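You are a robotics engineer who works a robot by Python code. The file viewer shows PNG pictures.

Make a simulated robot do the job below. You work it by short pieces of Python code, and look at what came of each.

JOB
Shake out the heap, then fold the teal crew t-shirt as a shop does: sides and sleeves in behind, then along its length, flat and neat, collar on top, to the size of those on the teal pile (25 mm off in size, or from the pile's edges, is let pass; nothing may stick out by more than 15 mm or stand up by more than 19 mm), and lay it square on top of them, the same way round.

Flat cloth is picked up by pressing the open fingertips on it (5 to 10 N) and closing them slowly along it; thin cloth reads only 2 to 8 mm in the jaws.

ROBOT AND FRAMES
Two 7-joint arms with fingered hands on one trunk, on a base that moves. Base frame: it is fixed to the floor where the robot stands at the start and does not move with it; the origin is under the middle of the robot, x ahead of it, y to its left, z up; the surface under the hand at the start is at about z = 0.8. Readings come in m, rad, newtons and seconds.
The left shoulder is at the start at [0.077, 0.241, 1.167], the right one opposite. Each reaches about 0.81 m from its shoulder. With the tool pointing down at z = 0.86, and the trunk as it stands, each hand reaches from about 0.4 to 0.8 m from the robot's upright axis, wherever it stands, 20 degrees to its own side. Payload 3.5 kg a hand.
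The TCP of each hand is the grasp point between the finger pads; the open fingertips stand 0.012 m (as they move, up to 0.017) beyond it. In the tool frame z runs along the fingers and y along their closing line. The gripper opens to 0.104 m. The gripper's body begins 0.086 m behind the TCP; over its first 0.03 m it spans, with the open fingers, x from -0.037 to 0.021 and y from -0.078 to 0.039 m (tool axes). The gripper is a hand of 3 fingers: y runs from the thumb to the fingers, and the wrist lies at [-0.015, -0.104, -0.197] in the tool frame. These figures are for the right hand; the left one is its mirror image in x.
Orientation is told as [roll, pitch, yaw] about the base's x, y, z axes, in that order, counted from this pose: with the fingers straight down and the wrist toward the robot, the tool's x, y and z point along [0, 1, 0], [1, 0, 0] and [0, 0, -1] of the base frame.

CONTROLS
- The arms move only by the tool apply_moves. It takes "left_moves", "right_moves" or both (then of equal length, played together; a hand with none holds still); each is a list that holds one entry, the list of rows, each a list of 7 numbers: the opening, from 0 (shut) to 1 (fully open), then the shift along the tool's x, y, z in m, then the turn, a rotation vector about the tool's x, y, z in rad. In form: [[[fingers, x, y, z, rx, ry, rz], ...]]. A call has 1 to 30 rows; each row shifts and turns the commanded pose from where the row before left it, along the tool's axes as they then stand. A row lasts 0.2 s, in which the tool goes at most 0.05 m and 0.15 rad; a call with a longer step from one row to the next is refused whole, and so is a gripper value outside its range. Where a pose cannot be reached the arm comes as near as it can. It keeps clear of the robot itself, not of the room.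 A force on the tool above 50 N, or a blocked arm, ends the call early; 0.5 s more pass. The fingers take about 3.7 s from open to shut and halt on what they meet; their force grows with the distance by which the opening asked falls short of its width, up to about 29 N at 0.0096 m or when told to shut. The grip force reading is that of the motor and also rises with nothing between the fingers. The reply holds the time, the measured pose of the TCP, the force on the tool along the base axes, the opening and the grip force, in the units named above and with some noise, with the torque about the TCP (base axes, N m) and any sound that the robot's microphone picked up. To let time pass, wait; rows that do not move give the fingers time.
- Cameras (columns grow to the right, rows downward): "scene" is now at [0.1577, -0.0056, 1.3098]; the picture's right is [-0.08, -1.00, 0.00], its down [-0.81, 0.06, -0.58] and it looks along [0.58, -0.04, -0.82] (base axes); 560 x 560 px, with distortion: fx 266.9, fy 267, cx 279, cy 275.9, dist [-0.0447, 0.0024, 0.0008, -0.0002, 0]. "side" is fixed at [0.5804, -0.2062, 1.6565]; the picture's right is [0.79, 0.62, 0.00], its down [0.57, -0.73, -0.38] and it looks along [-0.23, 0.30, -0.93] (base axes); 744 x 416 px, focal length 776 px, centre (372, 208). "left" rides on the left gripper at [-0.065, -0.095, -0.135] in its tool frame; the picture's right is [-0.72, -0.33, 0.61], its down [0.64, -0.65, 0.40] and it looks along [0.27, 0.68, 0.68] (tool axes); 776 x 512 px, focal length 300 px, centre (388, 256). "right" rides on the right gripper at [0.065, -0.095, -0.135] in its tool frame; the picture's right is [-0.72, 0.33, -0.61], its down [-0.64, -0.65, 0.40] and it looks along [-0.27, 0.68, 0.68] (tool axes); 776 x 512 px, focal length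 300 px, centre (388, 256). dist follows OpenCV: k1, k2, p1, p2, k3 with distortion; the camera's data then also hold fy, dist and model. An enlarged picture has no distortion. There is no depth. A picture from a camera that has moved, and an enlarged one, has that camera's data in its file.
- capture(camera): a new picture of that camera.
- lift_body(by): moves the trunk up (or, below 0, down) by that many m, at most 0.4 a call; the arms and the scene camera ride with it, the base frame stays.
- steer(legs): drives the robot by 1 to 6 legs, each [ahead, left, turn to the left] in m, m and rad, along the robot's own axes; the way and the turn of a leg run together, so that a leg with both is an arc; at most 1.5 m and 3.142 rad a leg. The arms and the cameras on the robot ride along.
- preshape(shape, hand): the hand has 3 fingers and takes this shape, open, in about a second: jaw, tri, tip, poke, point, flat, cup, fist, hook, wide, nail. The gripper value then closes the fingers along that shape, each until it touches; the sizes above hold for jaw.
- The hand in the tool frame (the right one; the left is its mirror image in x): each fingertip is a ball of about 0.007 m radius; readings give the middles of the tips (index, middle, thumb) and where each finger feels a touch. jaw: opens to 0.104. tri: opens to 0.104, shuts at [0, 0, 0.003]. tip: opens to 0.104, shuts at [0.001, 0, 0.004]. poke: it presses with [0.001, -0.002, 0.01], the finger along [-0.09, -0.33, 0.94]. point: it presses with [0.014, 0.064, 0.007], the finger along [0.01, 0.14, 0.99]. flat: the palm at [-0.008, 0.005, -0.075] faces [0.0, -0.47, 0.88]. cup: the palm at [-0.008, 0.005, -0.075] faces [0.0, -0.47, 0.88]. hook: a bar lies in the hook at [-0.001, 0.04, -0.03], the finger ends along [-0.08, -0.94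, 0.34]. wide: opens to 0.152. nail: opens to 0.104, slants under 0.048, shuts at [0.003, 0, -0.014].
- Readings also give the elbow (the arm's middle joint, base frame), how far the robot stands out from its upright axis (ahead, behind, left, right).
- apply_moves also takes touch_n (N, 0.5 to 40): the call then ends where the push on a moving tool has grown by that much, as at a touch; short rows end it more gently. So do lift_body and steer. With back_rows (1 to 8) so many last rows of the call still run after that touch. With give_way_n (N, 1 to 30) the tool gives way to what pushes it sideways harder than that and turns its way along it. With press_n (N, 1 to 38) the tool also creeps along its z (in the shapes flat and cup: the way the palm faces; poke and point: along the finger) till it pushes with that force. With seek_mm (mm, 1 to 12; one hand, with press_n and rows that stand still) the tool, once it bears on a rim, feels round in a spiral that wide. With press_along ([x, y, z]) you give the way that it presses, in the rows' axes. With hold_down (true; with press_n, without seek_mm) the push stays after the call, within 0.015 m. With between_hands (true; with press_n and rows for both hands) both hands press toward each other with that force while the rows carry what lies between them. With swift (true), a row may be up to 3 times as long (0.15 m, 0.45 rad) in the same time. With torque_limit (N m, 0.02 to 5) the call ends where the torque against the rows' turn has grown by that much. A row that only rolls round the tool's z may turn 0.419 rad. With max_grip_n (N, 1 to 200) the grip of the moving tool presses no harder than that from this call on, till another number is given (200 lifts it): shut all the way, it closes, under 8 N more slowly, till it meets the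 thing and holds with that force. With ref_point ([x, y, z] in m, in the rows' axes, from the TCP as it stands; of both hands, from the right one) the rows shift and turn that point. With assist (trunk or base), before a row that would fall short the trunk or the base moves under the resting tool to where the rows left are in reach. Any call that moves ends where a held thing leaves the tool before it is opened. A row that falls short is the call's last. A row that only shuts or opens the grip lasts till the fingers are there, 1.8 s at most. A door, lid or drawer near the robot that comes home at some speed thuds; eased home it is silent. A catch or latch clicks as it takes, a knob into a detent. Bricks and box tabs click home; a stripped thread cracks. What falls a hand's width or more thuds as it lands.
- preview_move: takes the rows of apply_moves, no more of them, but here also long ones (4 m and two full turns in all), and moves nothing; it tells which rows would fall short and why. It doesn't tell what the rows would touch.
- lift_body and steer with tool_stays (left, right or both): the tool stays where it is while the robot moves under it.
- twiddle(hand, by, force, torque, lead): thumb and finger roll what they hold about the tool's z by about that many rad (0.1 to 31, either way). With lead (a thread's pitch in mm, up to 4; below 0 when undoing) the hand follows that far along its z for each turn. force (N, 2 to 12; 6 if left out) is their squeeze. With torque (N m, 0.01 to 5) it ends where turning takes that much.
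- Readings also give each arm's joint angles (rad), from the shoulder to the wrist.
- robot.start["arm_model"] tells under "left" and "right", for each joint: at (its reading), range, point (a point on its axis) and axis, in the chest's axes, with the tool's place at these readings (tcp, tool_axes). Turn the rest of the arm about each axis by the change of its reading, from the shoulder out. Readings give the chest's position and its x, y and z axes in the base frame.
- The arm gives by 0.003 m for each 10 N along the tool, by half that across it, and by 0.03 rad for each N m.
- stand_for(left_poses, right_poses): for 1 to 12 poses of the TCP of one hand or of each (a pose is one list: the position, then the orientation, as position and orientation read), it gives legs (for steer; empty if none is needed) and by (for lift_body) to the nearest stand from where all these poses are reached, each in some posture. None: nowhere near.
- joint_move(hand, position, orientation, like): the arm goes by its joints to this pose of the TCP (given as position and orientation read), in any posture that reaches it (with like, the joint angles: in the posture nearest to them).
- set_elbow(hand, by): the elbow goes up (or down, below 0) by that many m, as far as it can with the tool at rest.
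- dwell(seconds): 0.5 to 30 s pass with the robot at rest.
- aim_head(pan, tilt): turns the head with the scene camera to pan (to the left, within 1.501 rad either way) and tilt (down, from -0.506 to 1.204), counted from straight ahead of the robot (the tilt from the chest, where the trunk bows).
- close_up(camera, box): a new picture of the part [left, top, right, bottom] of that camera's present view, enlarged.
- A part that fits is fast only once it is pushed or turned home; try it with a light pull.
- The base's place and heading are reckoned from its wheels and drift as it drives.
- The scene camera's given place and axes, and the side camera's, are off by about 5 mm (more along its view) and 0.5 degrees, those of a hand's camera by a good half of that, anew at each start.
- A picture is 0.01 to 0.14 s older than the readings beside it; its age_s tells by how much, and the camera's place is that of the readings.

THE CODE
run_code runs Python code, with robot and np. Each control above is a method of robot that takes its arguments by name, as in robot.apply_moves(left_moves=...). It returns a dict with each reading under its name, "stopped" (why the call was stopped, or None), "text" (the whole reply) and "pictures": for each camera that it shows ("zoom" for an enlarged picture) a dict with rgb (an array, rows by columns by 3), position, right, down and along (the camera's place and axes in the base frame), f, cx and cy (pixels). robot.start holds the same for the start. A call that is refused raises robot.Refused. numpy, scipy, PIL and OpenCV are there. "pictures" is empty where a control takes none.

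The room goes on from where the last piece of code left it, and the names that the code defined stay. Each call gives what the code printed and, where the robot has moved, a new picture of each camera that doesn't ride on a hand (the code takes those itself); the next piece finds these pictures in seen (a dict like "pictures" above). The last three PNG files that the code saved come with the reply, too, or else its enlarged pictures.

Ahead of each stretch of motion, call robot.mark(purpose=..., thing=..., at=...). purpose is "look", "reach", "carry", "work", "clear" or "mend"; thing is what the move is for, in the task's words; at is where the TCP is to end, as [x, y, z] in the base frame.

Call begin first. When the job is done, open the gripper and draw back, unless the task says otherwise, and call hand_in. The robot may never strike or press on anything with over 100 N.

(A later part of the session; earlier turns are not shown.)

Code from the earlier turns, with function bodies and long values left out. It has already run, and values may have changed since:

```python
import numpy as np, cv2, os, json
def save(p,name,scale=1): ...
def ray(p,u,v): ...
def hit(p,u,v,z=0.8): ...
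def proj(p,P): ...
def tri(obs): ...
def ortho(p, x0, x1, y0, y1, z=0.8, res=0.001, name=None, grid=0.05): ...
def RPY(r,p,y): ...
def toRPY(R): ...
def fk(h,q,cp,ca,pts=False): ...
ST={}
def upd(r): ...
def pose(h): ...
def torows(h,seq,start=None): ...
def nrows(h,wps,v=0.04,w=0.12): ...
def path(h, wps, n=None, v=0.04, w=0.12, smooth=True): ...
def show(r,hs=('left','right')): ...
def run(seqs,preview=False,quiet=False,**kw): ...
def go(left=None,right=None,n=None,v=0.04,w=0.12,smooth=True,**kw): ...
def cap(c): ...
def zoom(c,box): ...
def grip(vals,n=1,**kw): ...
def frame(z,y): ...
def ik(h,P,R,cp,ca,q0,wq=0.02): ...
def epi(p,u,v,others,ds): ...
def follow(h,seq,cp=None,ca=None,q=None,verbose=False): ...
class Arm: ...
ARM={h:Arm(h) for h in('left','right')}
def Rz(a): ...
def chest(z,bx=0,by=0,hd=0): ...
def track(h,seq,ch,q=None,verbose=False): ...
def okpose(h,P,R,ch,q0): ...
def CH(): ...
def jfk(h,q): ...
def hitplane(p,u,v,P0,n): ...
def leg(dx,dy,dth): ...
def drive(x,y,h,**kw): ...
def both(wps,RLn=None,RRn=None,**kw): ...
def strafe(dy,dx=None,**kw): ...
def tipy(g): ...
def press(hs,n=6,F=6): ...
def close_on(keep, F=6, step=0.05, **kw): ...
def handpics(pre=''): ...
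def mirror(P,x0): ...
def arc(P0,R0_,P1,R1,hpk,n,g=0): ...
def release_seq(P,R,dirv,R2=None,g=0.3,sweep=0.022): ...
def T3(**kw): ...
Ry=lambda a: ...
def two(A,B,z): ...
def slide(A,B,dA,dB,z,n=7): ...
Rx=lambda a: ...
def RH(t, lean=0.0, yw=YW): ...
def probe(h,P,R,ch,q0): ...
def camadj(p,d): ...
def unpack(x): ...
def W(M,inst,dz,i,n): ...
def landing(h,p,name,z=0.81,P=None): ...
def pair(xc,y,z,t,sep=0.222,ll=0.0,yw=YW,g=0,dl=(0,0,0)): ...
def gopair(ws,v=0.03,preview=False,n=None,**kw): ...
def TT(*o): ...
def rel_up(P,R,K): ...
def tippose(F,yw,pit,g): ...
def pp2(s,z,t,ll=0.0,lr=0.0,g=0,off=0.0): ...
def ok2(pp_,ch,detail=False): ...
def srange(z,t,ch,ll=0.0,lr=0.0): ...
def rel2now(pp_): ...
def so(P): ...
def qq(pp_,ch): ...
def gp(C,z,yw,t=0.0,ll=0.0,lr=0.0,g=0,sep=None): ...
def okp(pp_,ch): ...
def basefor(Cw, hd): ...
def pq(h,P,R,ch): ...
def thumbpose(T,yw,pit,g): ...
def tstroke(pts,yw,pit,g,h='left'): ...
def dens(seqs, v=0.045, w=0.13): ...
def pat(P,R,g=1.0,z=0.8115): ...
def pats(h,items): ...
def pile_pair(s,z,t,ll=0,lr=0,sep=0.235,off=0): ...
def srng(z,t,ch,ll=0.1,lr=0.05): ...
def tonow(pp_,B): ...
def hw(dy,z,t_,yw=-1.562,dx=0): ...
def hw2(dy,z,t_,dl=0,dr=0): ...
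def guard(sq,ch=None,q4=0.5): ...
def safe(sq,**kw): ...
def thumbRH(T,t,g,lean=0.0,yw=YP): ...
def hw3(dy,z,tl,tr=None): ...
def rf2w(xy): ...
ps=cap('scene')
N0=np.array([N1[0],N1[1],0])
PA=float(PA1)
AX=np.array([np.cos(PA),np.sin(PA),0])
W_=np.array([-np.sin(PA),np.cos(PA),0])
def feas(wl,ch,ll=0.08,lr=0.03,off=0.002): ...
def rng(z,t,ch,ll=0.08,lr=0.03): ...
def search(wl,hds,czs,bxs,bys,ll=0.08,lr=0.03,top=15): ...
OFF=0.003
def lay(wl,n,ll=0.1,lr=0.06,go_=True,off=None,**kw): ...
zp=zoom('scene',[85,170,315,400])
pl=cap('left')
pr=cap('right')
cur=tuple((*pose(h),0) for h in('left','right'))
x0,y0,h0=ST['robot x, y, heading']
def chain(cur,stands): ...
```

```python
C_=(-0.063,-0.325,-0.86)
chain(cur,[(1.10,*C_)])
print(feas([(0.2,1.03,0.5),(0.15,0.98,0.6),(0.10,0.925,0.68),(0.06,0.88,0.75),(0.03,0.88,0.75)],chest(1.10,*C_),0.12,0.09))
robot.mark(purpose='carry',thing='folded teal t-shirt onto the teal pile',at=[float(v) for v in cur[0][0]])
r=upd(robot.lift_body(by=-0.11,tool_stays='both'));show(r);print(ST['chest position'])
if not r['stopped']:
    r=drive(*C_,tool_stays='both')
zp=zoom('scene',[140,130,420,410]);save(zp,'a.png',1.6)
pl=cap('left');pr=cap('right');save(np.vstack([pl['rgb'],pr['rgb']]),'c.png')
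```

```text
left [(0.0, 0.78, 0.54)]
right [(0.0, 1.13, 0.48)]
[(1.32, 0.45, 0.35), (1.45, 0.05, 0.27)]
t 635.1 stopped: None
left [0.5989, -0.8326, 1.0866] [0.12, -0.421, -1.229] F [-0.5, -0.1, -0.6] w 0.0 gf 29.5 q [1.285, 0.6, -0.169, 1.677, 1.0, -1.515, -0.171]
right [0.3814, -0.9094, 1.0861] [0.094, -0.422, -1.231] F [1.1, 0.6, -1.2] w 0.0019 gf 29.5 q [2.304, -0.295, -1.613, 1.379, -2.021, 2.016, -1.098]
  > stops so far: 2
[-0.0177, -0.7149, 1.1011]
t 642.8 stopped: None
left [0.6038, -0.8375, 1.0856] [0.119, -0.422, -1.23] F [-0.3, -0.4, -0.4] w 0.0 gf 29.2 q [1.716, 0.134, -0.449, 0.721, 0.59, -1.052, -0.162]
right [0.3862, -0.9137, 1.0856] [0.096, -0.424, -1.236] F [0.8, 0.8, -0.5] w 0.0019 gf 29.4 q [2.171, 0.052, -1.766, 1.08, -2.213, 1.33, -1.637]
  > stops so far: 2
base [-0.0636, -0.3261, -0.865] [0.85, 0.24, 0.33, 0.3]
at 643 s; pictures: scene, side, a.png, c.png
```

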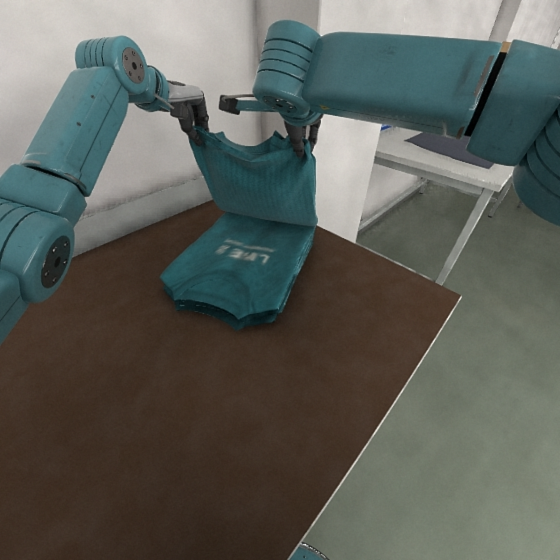

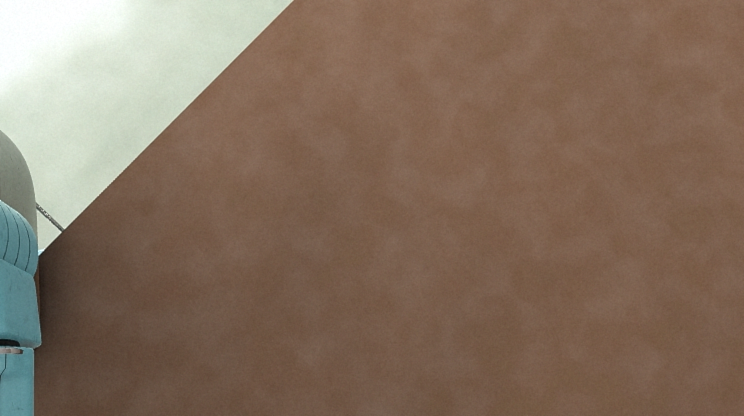

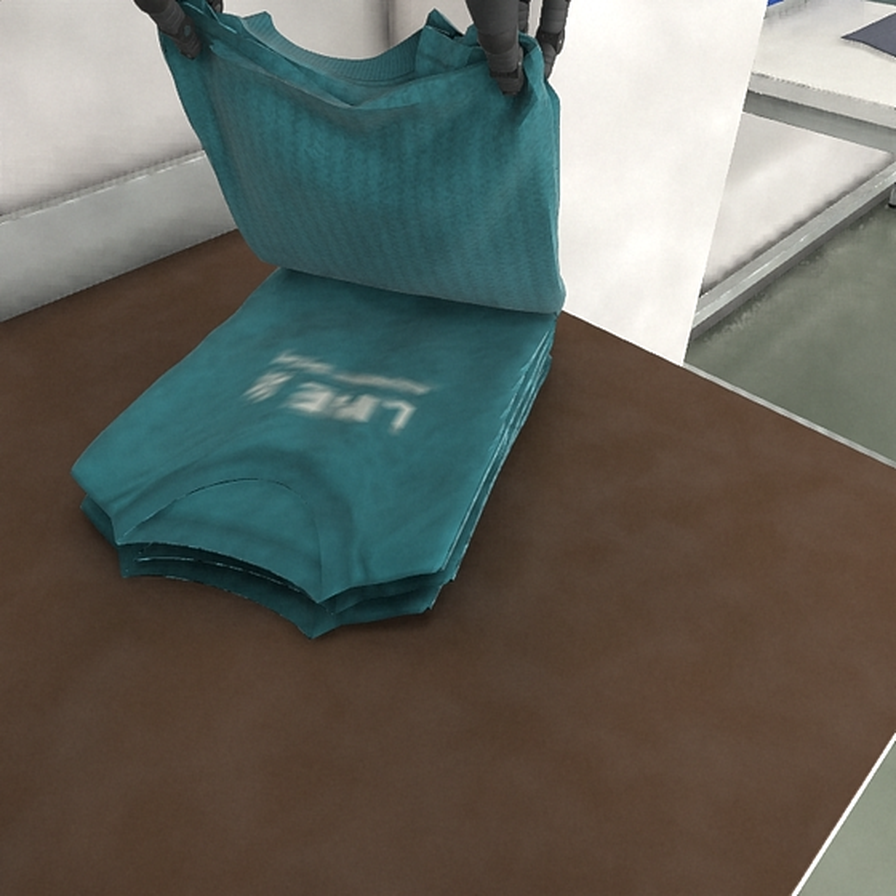

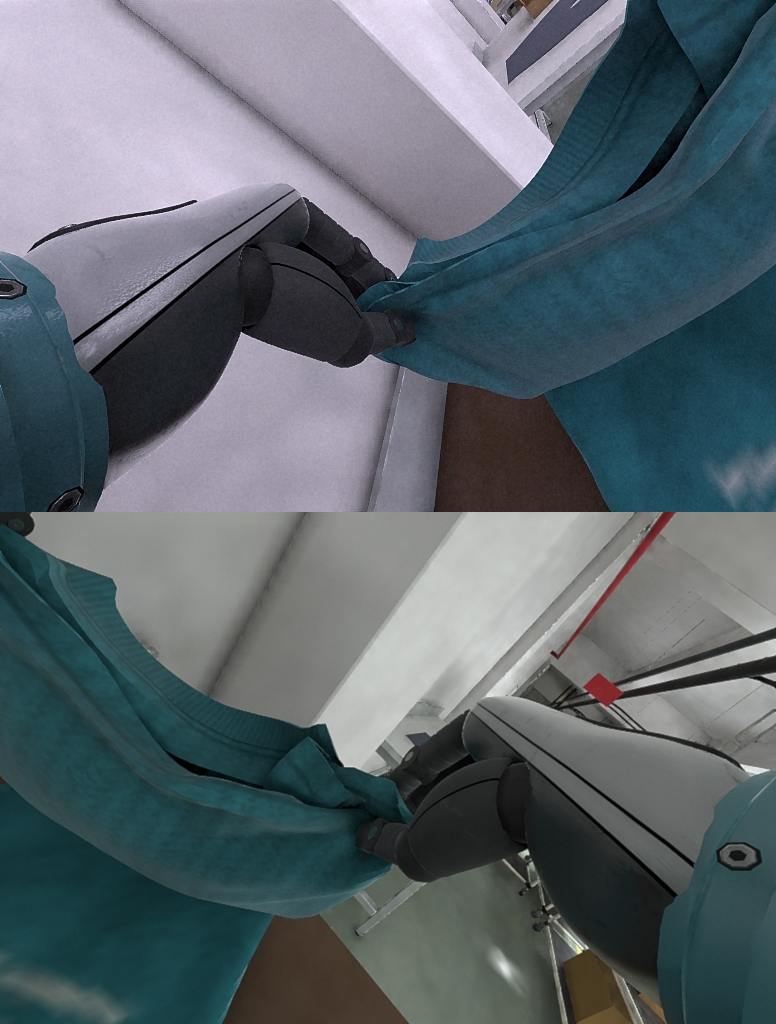

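```python
k=1.6
a=hit(zp,116/k,543/k,0.845);b=hit(zp,321/k,602/k,0.845)
e=hit(zp,70/k,472/k,0.851);f=hit(zp,441/k,571/k,0.851)
c=hit(zp,278/k,268/k,0.855);d=hit(zp,555/k,316/k,0.853)
for n_,P in zip('abefcd',(a,b,e,f,c,d)):print(n_,P,so(P))
print('hands',so(pose('left')[0]),so(pose('right')[0]))
print('left edge by left cam',so(hit(pl,548,396,0.85)),so(hit(pl,610,510,0.85)))
print('right edge by right cam',so(hit(pr,272,403,0.85)),so(hit(pr,222,510,0.85)))
print('bottom shirt neck tips',so(hit(zp,122/k,576/k,0.806)),so(hit(zp,313/k,638/k,0.806)))
zs=zoom('scene',[175,110,335,240]);save(zs,'a.png',1.6)
for h in('left','right'):
    P,R=pose(h);T=P+R@np.array(ST[h+'_fingertips'][2]);print(h,proj(zs,T)*1.6)
```

```text
a [ 0.4744 -0.6192  0.845 ] (0.004, 0.0718, 0.845)
b [ 0.3359 -0.6735  0.845 ] (0.0092, -0.0768, 0.845)
e [ 0.5518 -0.6345  0.851 ] (0.0441, 0.1397, 0.851)
f [ 0.2925 -0.7365  0.851 ] (0.0543, -0.1387, 0.851)
c [ 0.6511 -0.916   0.855 ] (0.3426, 0.1399, 0.855)
d [ 0.4046 -1.0213  0.853 ] (0.3601, -0.1276, 0.853)
hands (0.2529, 0.1214, 1.0856) (0.2525, -0.1092, 1.0856)
left edge by left cam (0.3259, 0.1451, 0.85) (0.2264, 0.1457, 0.85)
right edge by right cam (0.3444, -0.1248, 0.85) (0.2407, -0.1273, 0.85)
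bottom shirt neck tips (0.0052, 0.0804, 0.806) (0.0068, -0.0678, 0.806)
left [130.0687 270.7359]
right [693.7495 335.2095]
at 643 s; pictures: a.png
```

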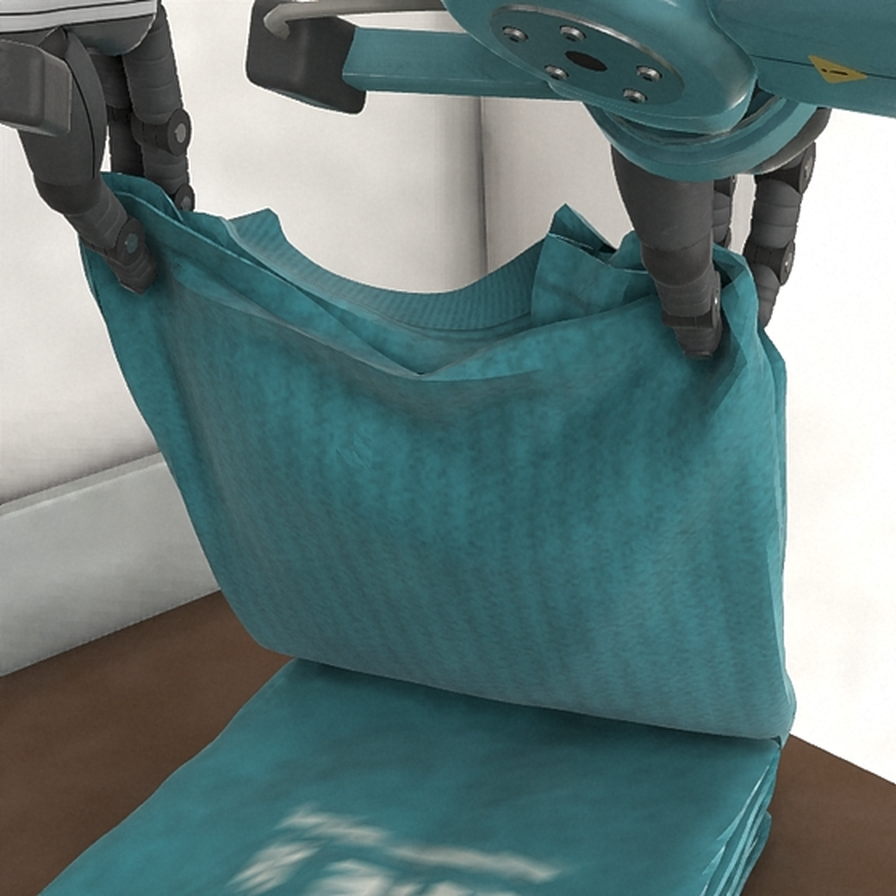

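```python
N0=N0+AX*0.006;OFF=0.004
r=lay([(0.195,1.04,0.5),(0.145,0.99,0.58),(0.105,0.94,0.66),(0.085,0.912,0.72)],18,0.08,0.06)
zp=zoom('scene',[130,150,360,380]);save(zp,'a.png',1.6)
pl=cap('left');pr=cap('right');save(np.vstack([pl['rgb'],pr['rgb']]),'c.png')
```

```text
left rows 18 err 0.0 min q4 0.87 margin 0.58
right rows 18 err 0.0003 min q4 1.15 margin 0.18
t 647.1 stopped: None
left [0.5486, -0.6854, 0.9117] [0.08, -0.721, -1.236] F [0.0, -1.2, 0.2] w 0.0 gf 28.6 q [0.642, 0.511, -0.211, 1.873, 0.545, -0.757, 0.038]
right [0.3305, -0.7618, 0.9121] [0.065, -0.717, -1.234] F [1.3, 0.2, -0.5] w 0.0019 gf 29.2 q [1.78, -0.044, -1.904, 1.703, -2.824, 1.965, -1.063]
  > left joints allow a turn about the tool's z of: [3.665, -1.047]
  > right joints allow a turn about the tool's z of: [4.712, -1.92]
  > stops so far: 2
at 648 s; pictures: scene, side, a.png, c.png
```

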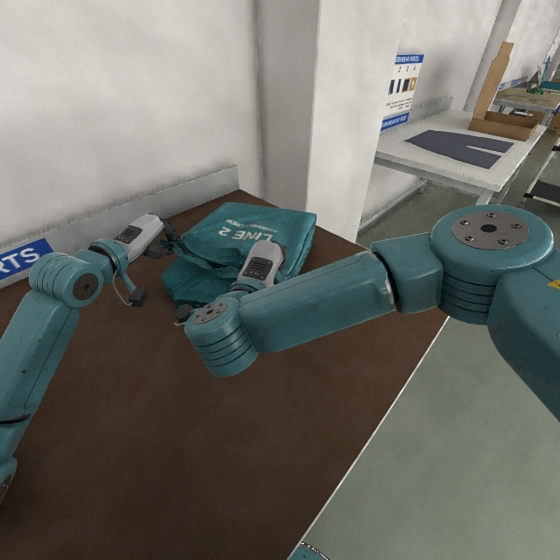

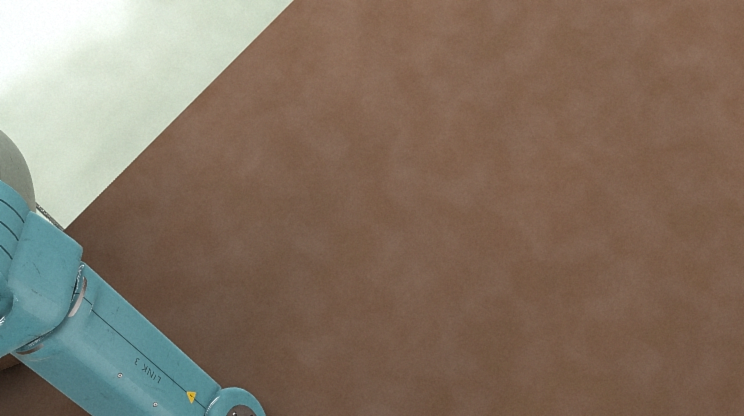

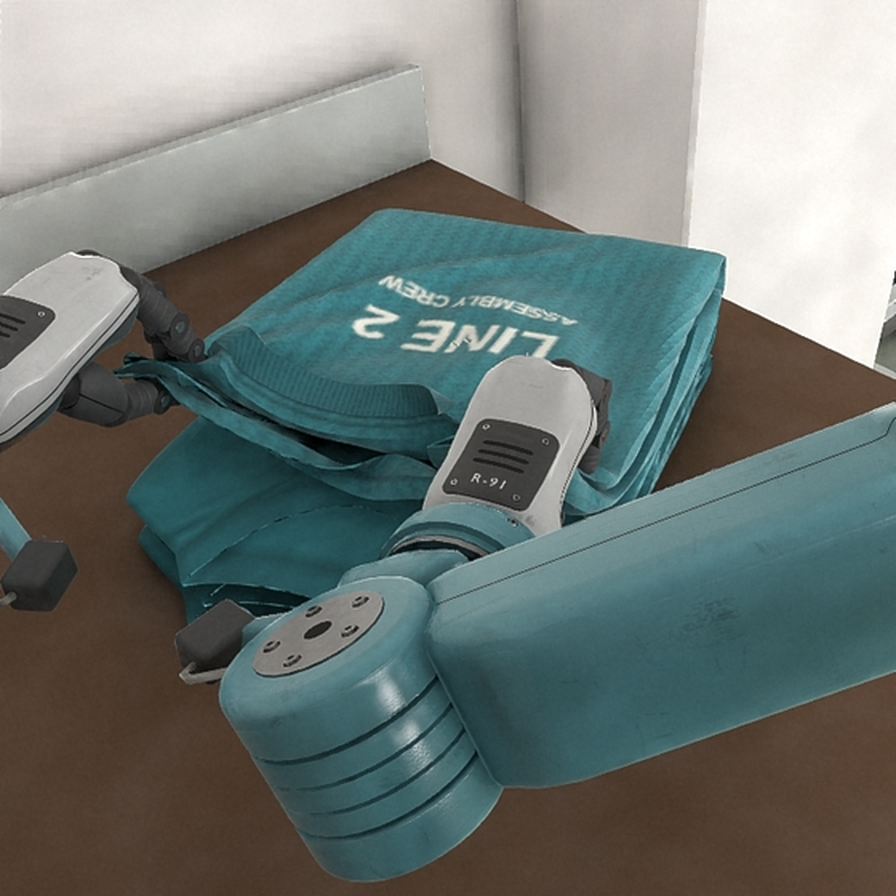

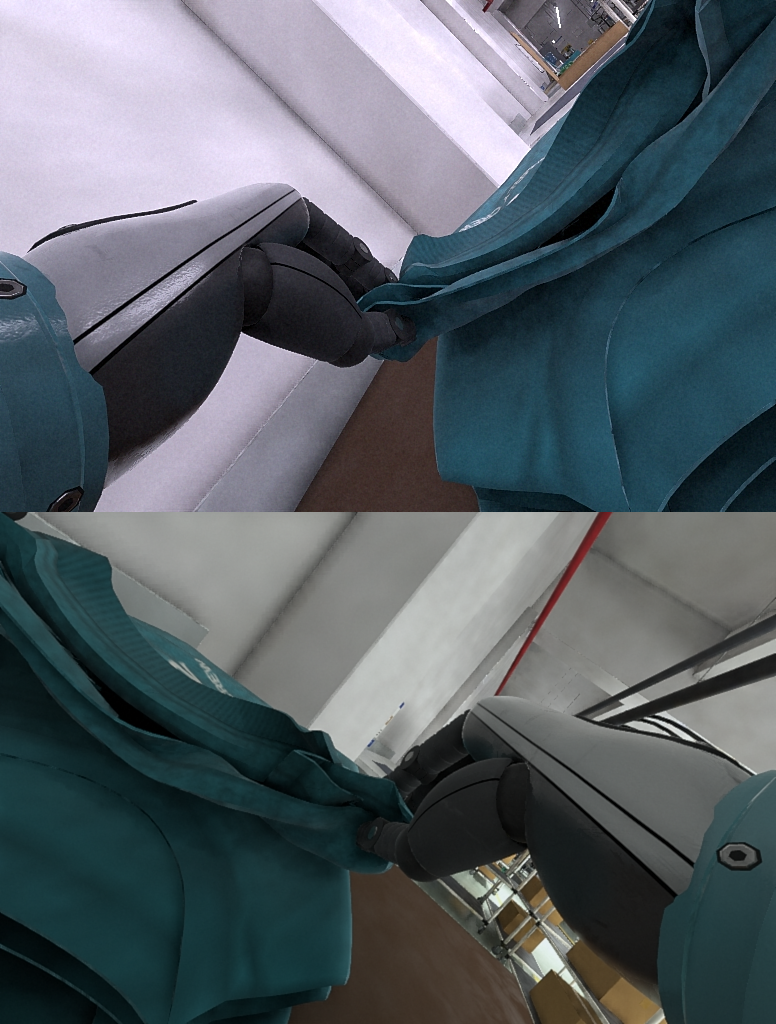

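```python
z1=zoom('scene',[270,190,330,250]);save(z1,'a.png',1.4)
z2=zoom('scene',[150,205,260,315]);save(z2,'b.png',1.6)
k=1.6
for z in(0.865,0.875,0.885):print(z,so(hit(zp,380/k,210/k,z)),so(hit(zp,724/k,256/k,z)))
print('pile by hand cams: left shoulder',so(hit(pl,438,480,0.851)),'right shoulder',so(hit(pr,350,470,0.851)))
print('tri left shoulder',so(TT((zp,1.6,126,497),(pl,1,438,480))[0]))
print('left neck tip packet',TT((zp,1.6,247,327),(pl,1,415,234),(pr,1,108,47)), so(TT((zp,1.6,247,327),(pl,1,415,234),(pr,1,108,47))[0]))
```

```text
0.865 (0.3746, 0.1589, 0.865) (0.4043, -0.1176, 0.865)
0.875 (0.3583, 0.1481, 0.875) (0.3872, -0.1213, 0.875)
0.885 (0.3419, 0.1374, 0.885) (0.37, -0.125, 0.885)
pile by hand cams: left shoulder (0.0376, 0.1438, 0.851) right shoulder (0.0463, -0.1378, 0.851)
tri left shoulder (0.0441, 0.1483, 0.8444)
left neck tip packet (array([ 0.5254, -0.723 ,  0.9341]), array([0.0007, 0.0012, 0.0017])) (0.1128, 0.0854, 0.9341)
at 650 s; pictures: a.png, b.png
```

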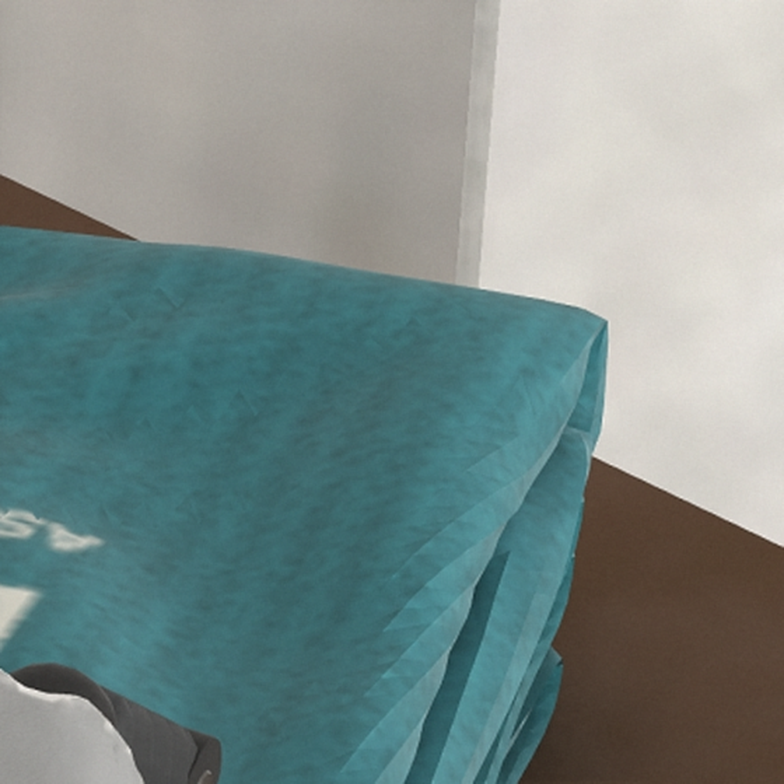

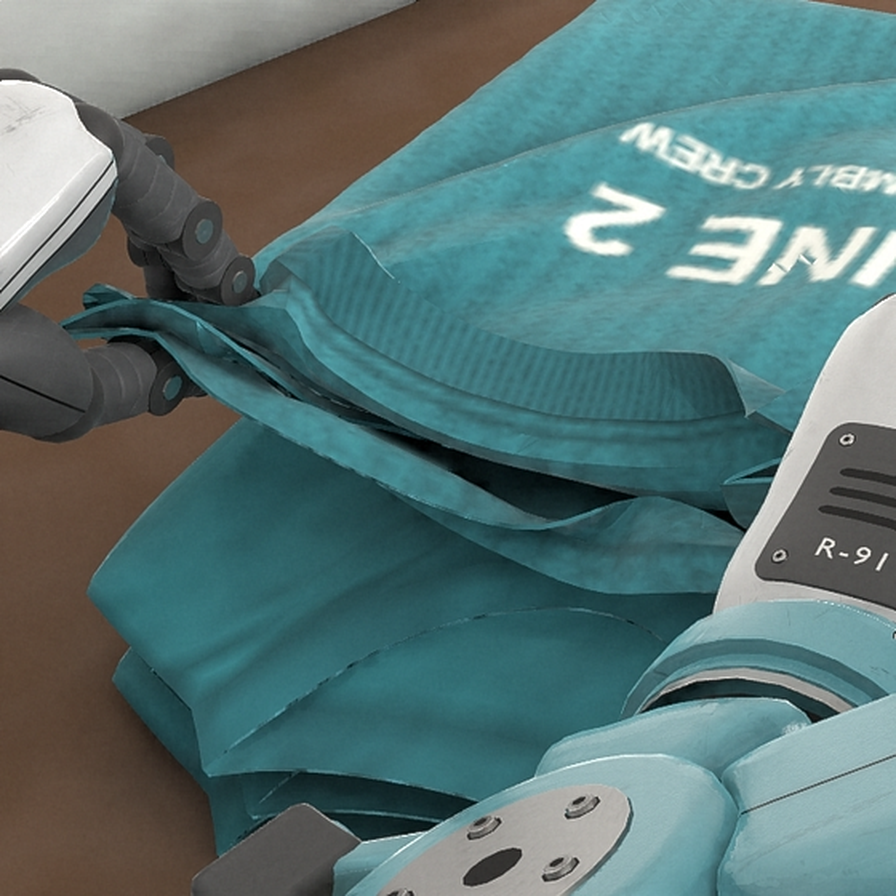

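```python
def layseq(wl,n,ll=0.08,lr=0.06,off=None):
    off=OFF if off is None else off
    ws=[pp2(s_,z,t,ll,lr,0,off) for s_,z,t in wl]
    return {'left':path('left',[w[0] for w in ws],n,0.02,0.08),'right':path('right',[w[1] for w in ws],n,0.02,0.08)}
for lr in(0.0,0.06,0.15):
    sq=layseq([(0.07,0.89,0.74),(0.058,0.877,0.76),(0.02,0.877,0.7),(0.0,0.89,0.55)],12,0.03,lr)
    guard(sq);r=robot.preview_move(**{h+'_moves':[torows(h,sq[h])] for h in sq});print(lr,r['text'][:400])
print(ST['left_elbow'],ST['right_elbow'])
```

```text
left rows 12 err 0.0001 min q4 1.88 margin 0.41
right rows 12 err 0.0002 min q4 1.64 margin 0.05
0.0 every row is in reach
left fingertips at the last pose, as now bent (base frame): [[0.518, -0.616, 0.89], [0.534, -0.607, 0.889], [0.518, -0.599, 0.883]]
right fingertips at the last pose, as now bent (base frame): [[0.312, -0.692, 0.891], [0.294, -0.697, 0.892], [0.303, -0.678, 0.885]]
left rows 12 err 0.0001 min q4 1.88 margin 0.41
right rows 12 err 0.0 min q4 1.69 margin 0.06
0.06 every row is in reach
left fingertips at the last pose, as now bent (base frame): [[0.518, -0.616, 0.89], [0.534, -0.607, 0.889], [0.518, -0.599, 0.883]]
right fingertips at the last pose, as now bent (base frame): [[0.312, -0.691, 0.892], [0.294, -0.697, 0.891], [0.303, -0.678, 0.885]]
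left rows 12 err 0.0001 min q4 1.88 margin 0.41
right rows 12 err 0.0 min q4 1.73 margin 0.09
0.15 every row is in reach
left fingertips at the last pose, as now bent (base frame): [[0.518, -0.616, 0.89], [0.534, -0.607, 0.889], [0.518, -0.599, 0.883]]
right fingertips at the last pose, as now bent (base frame): [[0.312, -0.691, 0.892], [0.295, -0.697, 0.89], [0.303, -0.677, 0.885]]
[0.384, -0.257, 0.865] [0.049, -0.763, 1.082]
at 650 s; pictures: scene, side
```

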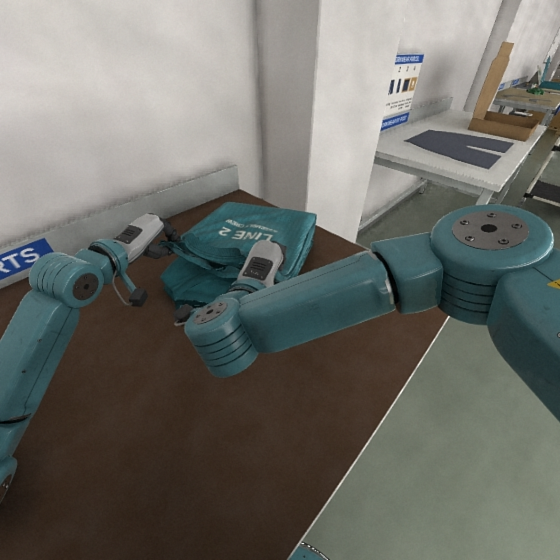

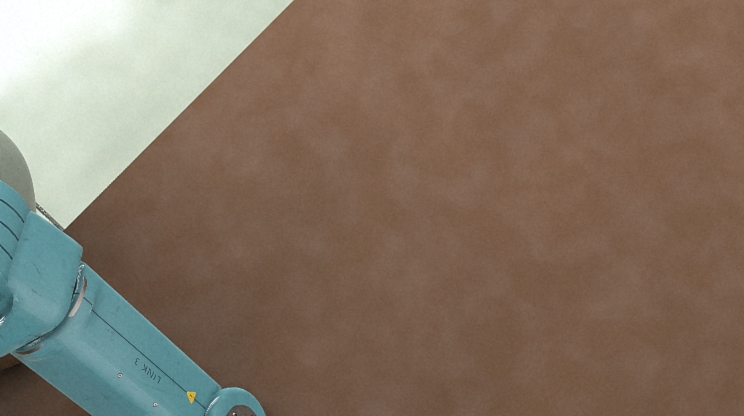

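```python
robot.mark(purpose='carry',thing='folded teal t-shirt onto the teal pile',at=[float(v) for v in pose('left')[0]])
r=upd(robot.set_elbow(hand='left',by=0.15));show(r);print(ST['left_elbow'],ST['right_elbow'])
sq=layseq([(0.07,0.89,0.74),(0.06,0.877,0.76)],6,0.04,0.06)
guard(sq)
for h in sq:
    c,C=CH();q=np.array(ST[h+'_joint angles'])
    for P,R,g in sq[h]: q,e,ps_=ARM[h].ik(C.T@(P-c),C.T@R,q)
    print(h,'elbow',c+C@ps_[3],'wrist',c+C@ps_[5])
```

```text
t 651.8 stopped: None
left [0.5483, -0.6854, 0.9115] [0.08, -0.721, -1.236] F [0.3, -0.8, -0.4] w 0.0 gf 28.9 q [1.246, 1.031, -1.218, 1.876, 0.04, -0.517, 1.23]
right [0.3304, -0.7619, 0.9123] [0.065, -0.717, -1.232] F [1.0, -0.1, 0.1] w 0.0019 gf 28.8 q [1.784, -0.044, -1.902, 1.705, -2.82, 1.965, -1.065]
  > stops so far: 2
[0.478, -0.209, 1.011] [0.049, -0.763, 1.082]
left rows 6 err 0.0 min q4 1.88 margin 0.62
right rows 6 err 0.0 min q4 1.68 margin 0.1
left elbow [ 0.4631 -0.1823  0.9844] wrist [ 0.4767 -0.4595  0.9484]
right elbow [ 0.0891 -0.701   1.1377] wrist [ 0.2264 -0.5488  0.9472]
at 652 s; pictures: scene, side
```

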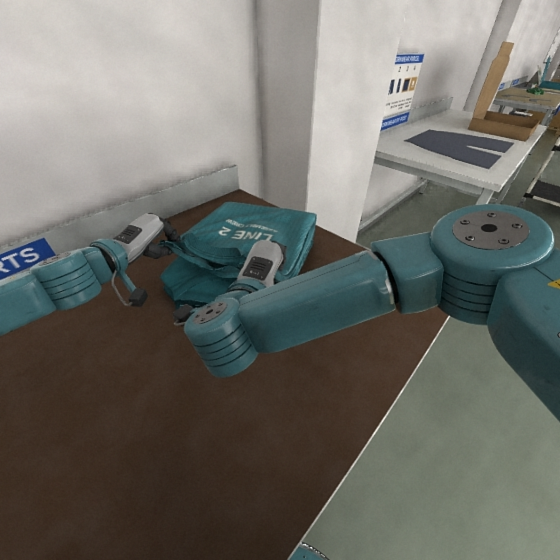

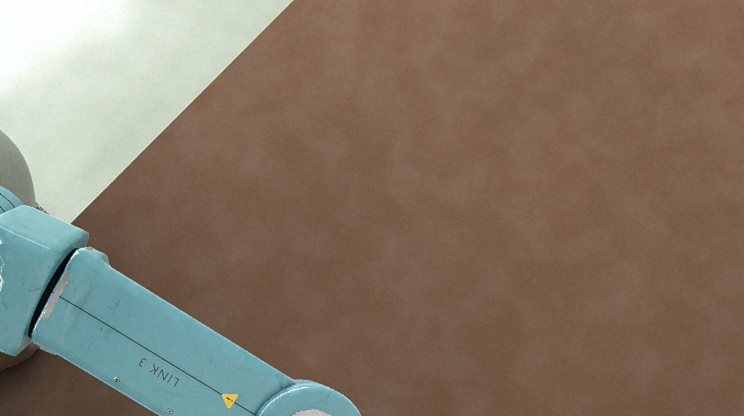

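```python
robot.mark(purpose='carry',thing='folded teal t-shirt onto the teal pile',at=[float(v) for v in sq['left'][-1][0]])
r=safe(sq);print(ST['left_elbow'],ST['right_elbow'])
zp=zoom('scene',[130,150,360,380]);save(zp,'a.png',1.6)
z2=zoom('scene',[140,225,250,335]);save(z2,'b.png',1.6)
pl=cap('left');pr=cap('right');save(np.vstack([pl['rgb'],pr['rgb']]),'c.png')
```

```text
left rows 6 err 0.0 min q4 1.88 margin 0.62
right rows 6 err 0.0 min q4 1.68 margin 0.1
t 653.5 stopped: None
left [0.5401, -0.662, 0.8786] [0.037, -0.759, -1.23] F [1.2, -2.3, 3.1] w 0.0 gf 28.8 q [1.004, 1.065, -1.072, 1.894, -0.206, -0.422, 1.396]
right [0.3215, -0.7402, 0.8778] [0.059, -0.764, -1.241] F [2.7, -1.3, 2.9] w 0.0019 gf 28.6 q [1.778, -0.155, -2.061, 1.672, -2.756, 2.011, -0.89]
  > left joints allow a turn about the tool's z of: [5.061, -2.443]
  > right joints allow a turn about the tool's z of: [0.873, -2.094]
  > stops so far: 2
[0.464, -0.183, 0.987] [0.068, -0.738, 1.078]
at 654 s; pictures: scene, side, a.png, b.png, c.png
```

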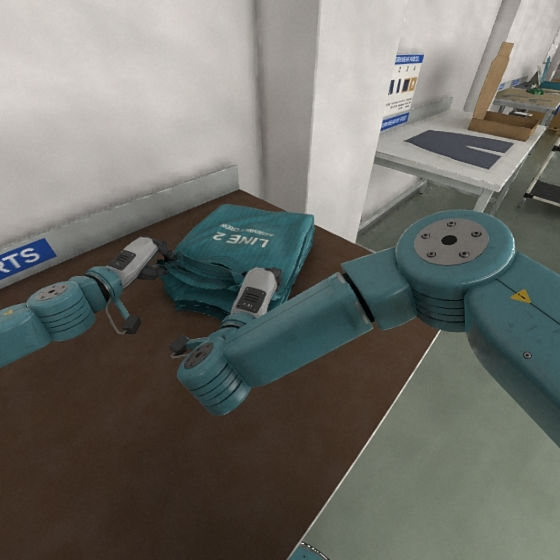

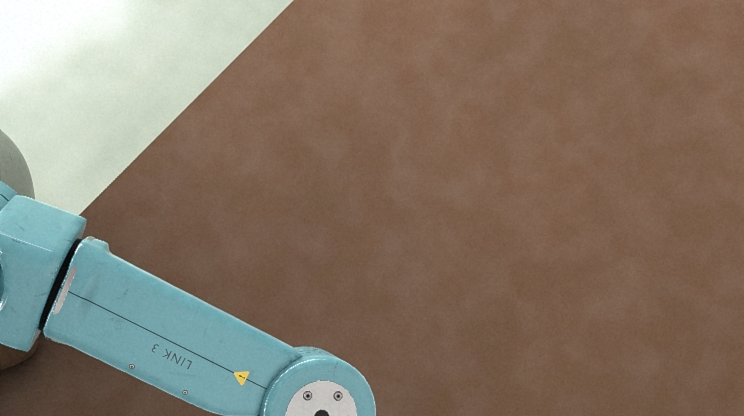

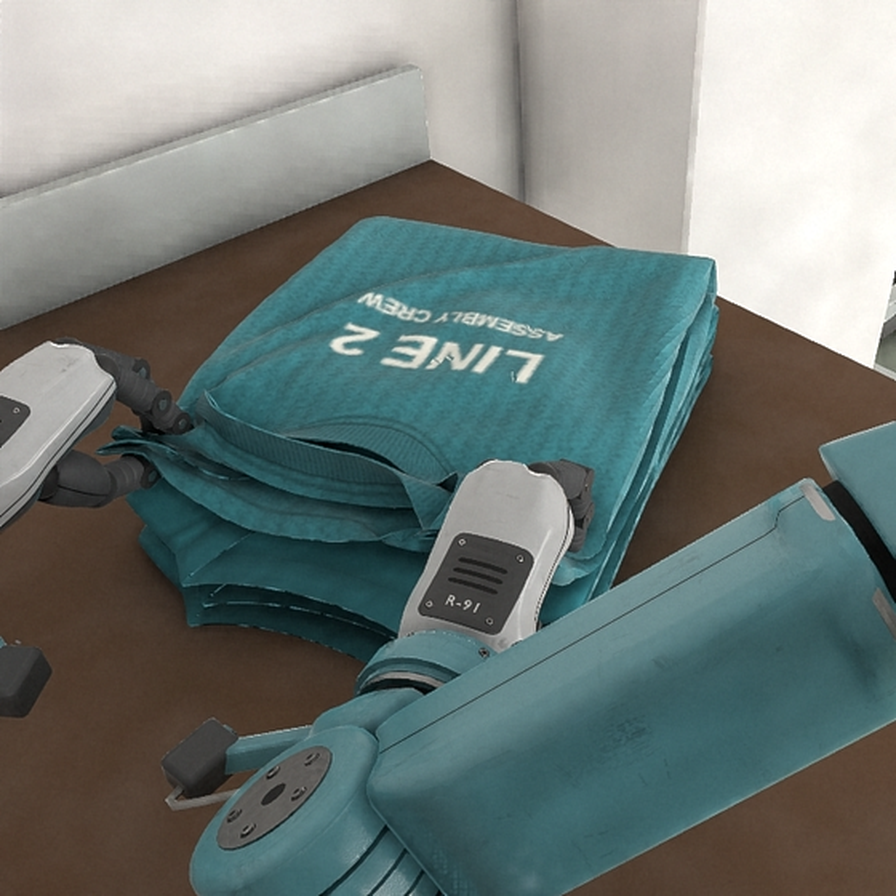

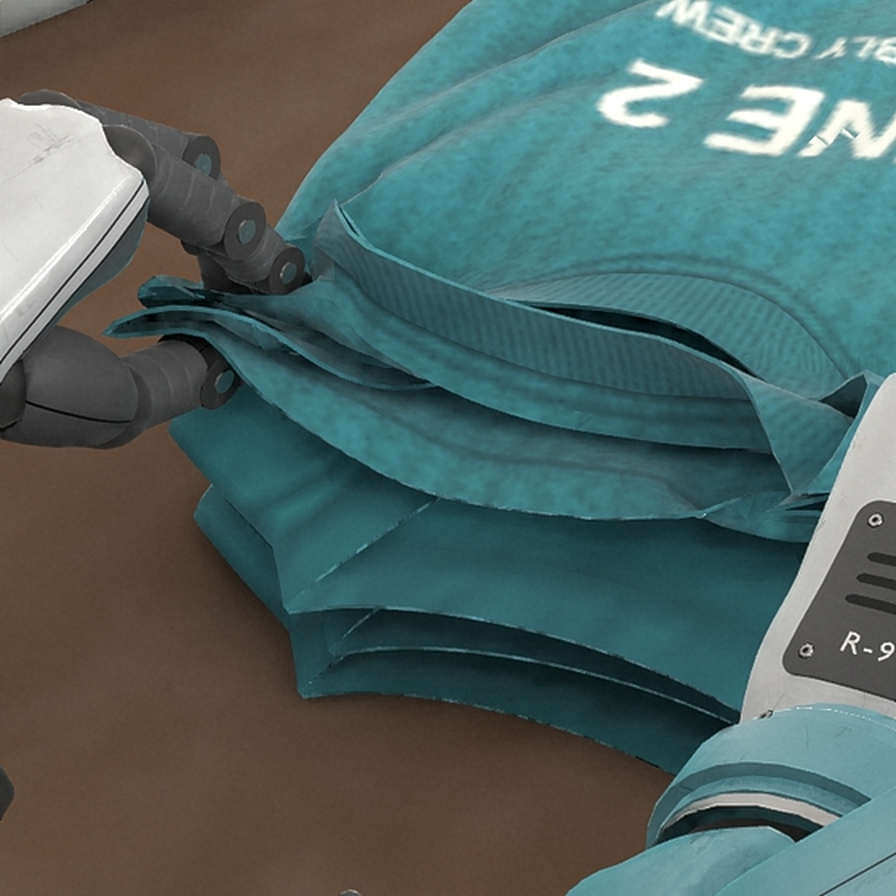

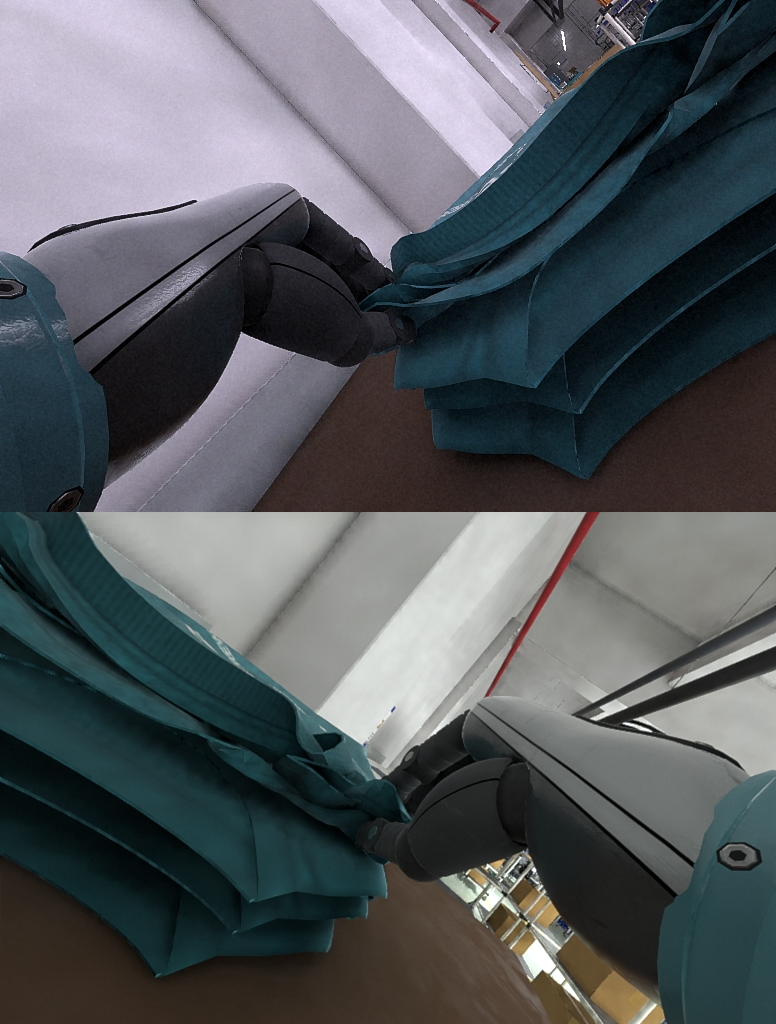

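```python
k=1.6
for z in(0.875,0.885):print(z,so(hit(zp,364/k,216/k,z)),so(hit(zp,714/k,259/k,z)))
def T3(*o):
    P,e=TT(*o);return so(P),np.round(e,4)
print('packet left neck tip',T3((z2,k,337,202),(pl,1,400,238),(pr,1,72,2)))
print('pile left neck tip',T3((z2,k,288,611),(pl,1,536,388)))
print('pile left shoulder',T3((z2,k,169,425),(pl,1,395,388)))
print('hem corner',T3((z2,k,103,333),(pl,1,358,302)))
print('hem kink',T3((z2,k,706,516),(pl,1,672,113),(pr,1,208,228)))
print('pile right neck tip',T3((pl,1,776,0),(pr,1,256,394)),so(hit(pr,256,394,0.845)))
print('right shoulder of pile',so(hit(pr,386,385,0.848)))
z1=zoom('scene',[270,195,330,255]);save(z1,'a.png',1.4)
zr=zoom('right',[200,130,440,400]);save(zr,'b.png',1.3)
zl=zoom('left',[320,180,600,420]);save(zl,'c.png',1.3)
```

```text
0.875 (0.3458, 0.1549, 0.875) (0.3808, -0.1158, 0.875)
0.885 (0.3297, 0.144, 0.885) (0.3638, -0.1197, 0.885)
packet left neck tip ((0.0798, 0.0953, 0.9079), array([0.0029, 0.0034, 0.0039]))
pile left neck tip ((0.0012, 0.0755, 0.8383), array([0.0006, 0.0006]))
pile left shoulder ((0.0375, 0.1391, 0.8527), array([0.0008, 0.0008]))
hem corner ((0.0198, 0.1172, 0.904), array([0.006, 0.006]))
hem kink ((0.0429, -0.0241, 0.8695), array([0.0048, 0.0035, 0.0071]))
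pile right neck tip ((0.0005, -0.0581, 0.8676), array([0.0259, 0.0259])) (-0.006, -0.0726, 0.845)
right shoulder of pile (0.054, -0.1401, 0.848)
at 654 s; pictures: a.png, b.png, c.png
```

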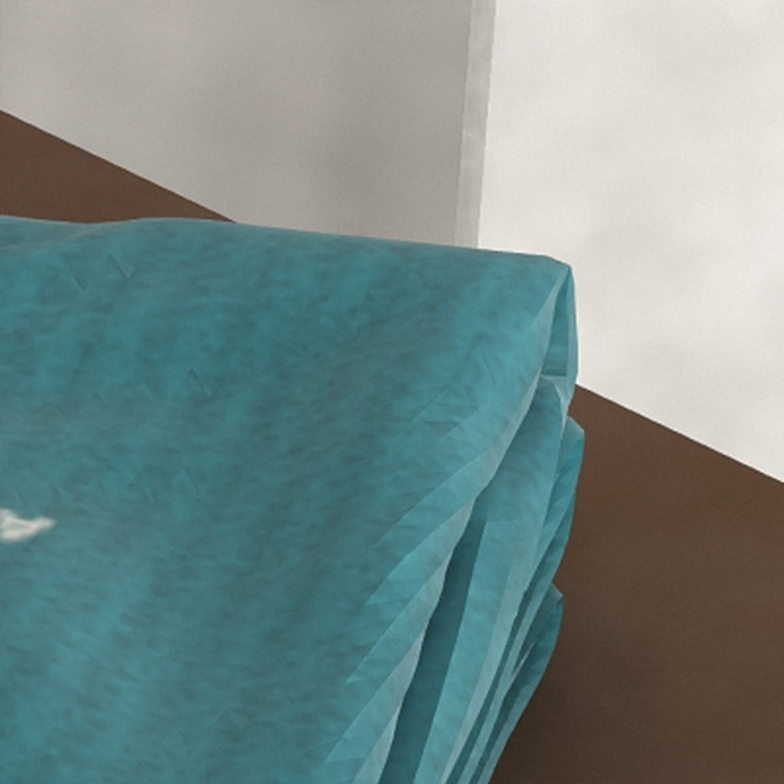

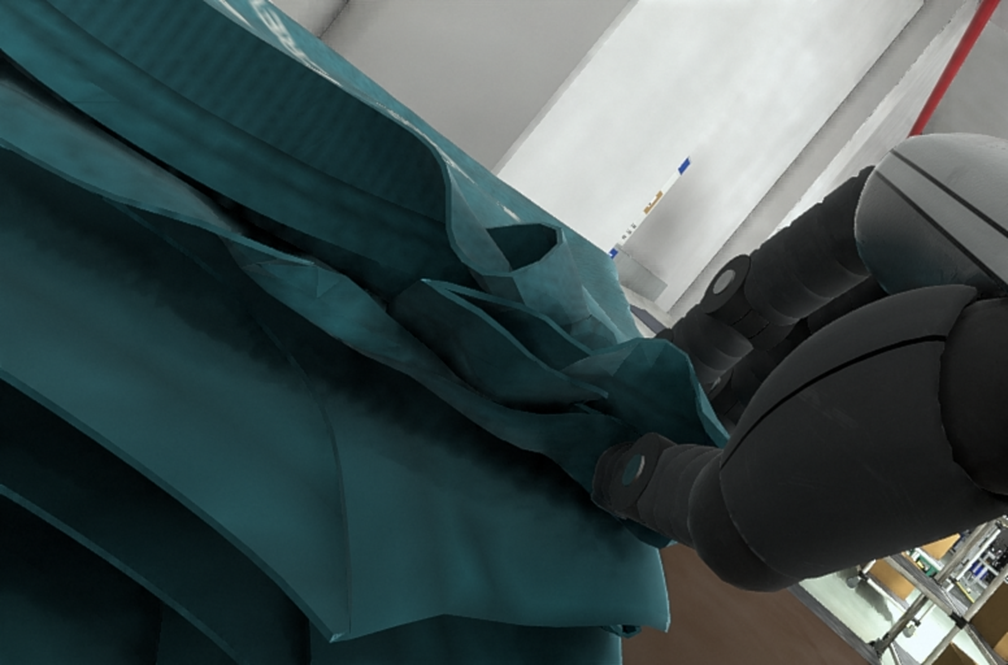

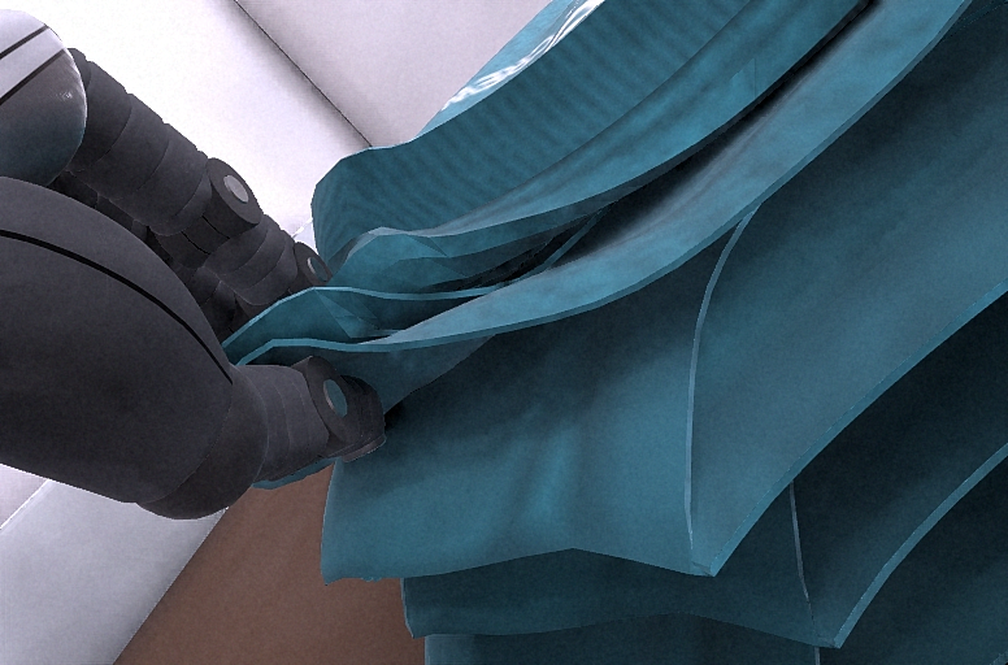

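```python
def tipw(h,i):
    P,R=pose(h);return P+R@np.array(ST[h+'_fingertips'][i])
def thumbP(T,t,g,lean,yw):
    R=RH(t,lean,yw);return (np.array(T,float)-R@np.array([0,-tipy(g)-0.001,0.0025]),R,g)
sq={}
K=[(0.001,0.001,0.76,0.06),(0.002,0.002,0.76,0.12),(0.004,0.002,0.75,0.17),(0.007,0.002,0.74,0.2),(0.014,0.002,0.72,0.2),(0.022,0.002,0.69,0.2),(0.031,0.001,0.66,0.2),(0.040,0.0,0.63,0.2),(0.049,0.0,0.6,0.2),(0.058,0.002,0.56,0.2),(0.066,0.01,0.5,0.2),(0.07,0.028,0.42,0.2),(0.066,0.052,0.33,0.2),(0.056,0.076,0.24,0.2),(0.045,0.095,0.15,0.2)]
for h,sg,ln in(('left',1,0.04),('right',-1,0.06)):
    P,R=pose(h);T0=P+R@np.array([0,-tipy(0)-0.001,0.0025]);print(h,so(T0))
    sq[h]=[thumbP(T0-AX*d+W_*sg*min(d,0.05)*0.12+[0,0,dz],t,g,ln,PA) for d,dz,t,g in K]
guard(sq);r=robot.preview_move(**{h+'_moves':[torows(h,sq[h])] for h in sq});print(r['text'][:300])
robot.mark(purpose='clear',thing='folded teal t-shirt',at=[float(v) for v in sq['left'][-1][0]])
if 'every row is in reach' in r['text']:
    r=safe(sq);print(ST['left_elbow'],ST['right_elbow'])
    zp=zoom('scene',[130,150,360,380]);save(zp,'a.png',1.6)
    pl=cap('left');pr=cap('right');save(pl,'b.png',1.3);save(pr,'c.png',1.3)
```

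```text
left (0.0561, 0.1197, 0.8713)
right (0.0573, -0.1124, 0.8705)
left rows 15 err 0.0 min q4 1.81 margin 0.44
right rows 15 err 0.0002 min q4 1.69 margin 0.1
every row is in reach
left fingertips at the last pose, as now bent (base frame): [[0.532, -0.641, 0.966], [0.548, -0.633, 0.967], [0.532, -0.623, 0.966]]
right fingertips at the last pose, as now bent (base frame): [[0.317, -0.72, 0.967], [0.299, -0.726, 0.967], [0.306, -0.706, 0.967]]
left rows 15 err 0.0 min q4 1.81 margin 0.44
right rows 15 err 0.0002 min q4 1.69 margin 0.1
t 658.2 stopped: None
left [0.5354, -0.6312, 0.9698] [0.044, -0.15, -1.229] F [-0.6, 0.2, 0.5] w 0.0204 gf 0.0 q [1.812, 1.028, -1.414, 1.815, 1.225, -1.03, 0.496]
right [0.3068, -0.7122, 0.9689] [0.058, -0.148, -1.223] F [-0.4, 0.2, -0.3] w 0.0207 gf 0.0 q [2.035, 0.056, -1.637, 1.742, -2.087, 1.78, -1.145]
  > left joints allow a turn about the tool's z of: [1.92, -2.967]
  > right joints allow a turn about the tool's z of: [1.396, -1.571]
  > stops so far: 2
[0.492, -0.228, 1.104] [0.024, -0.777, 1.166]
at 658 s; pictures: scene, side, a.png, b.png, c.png
```

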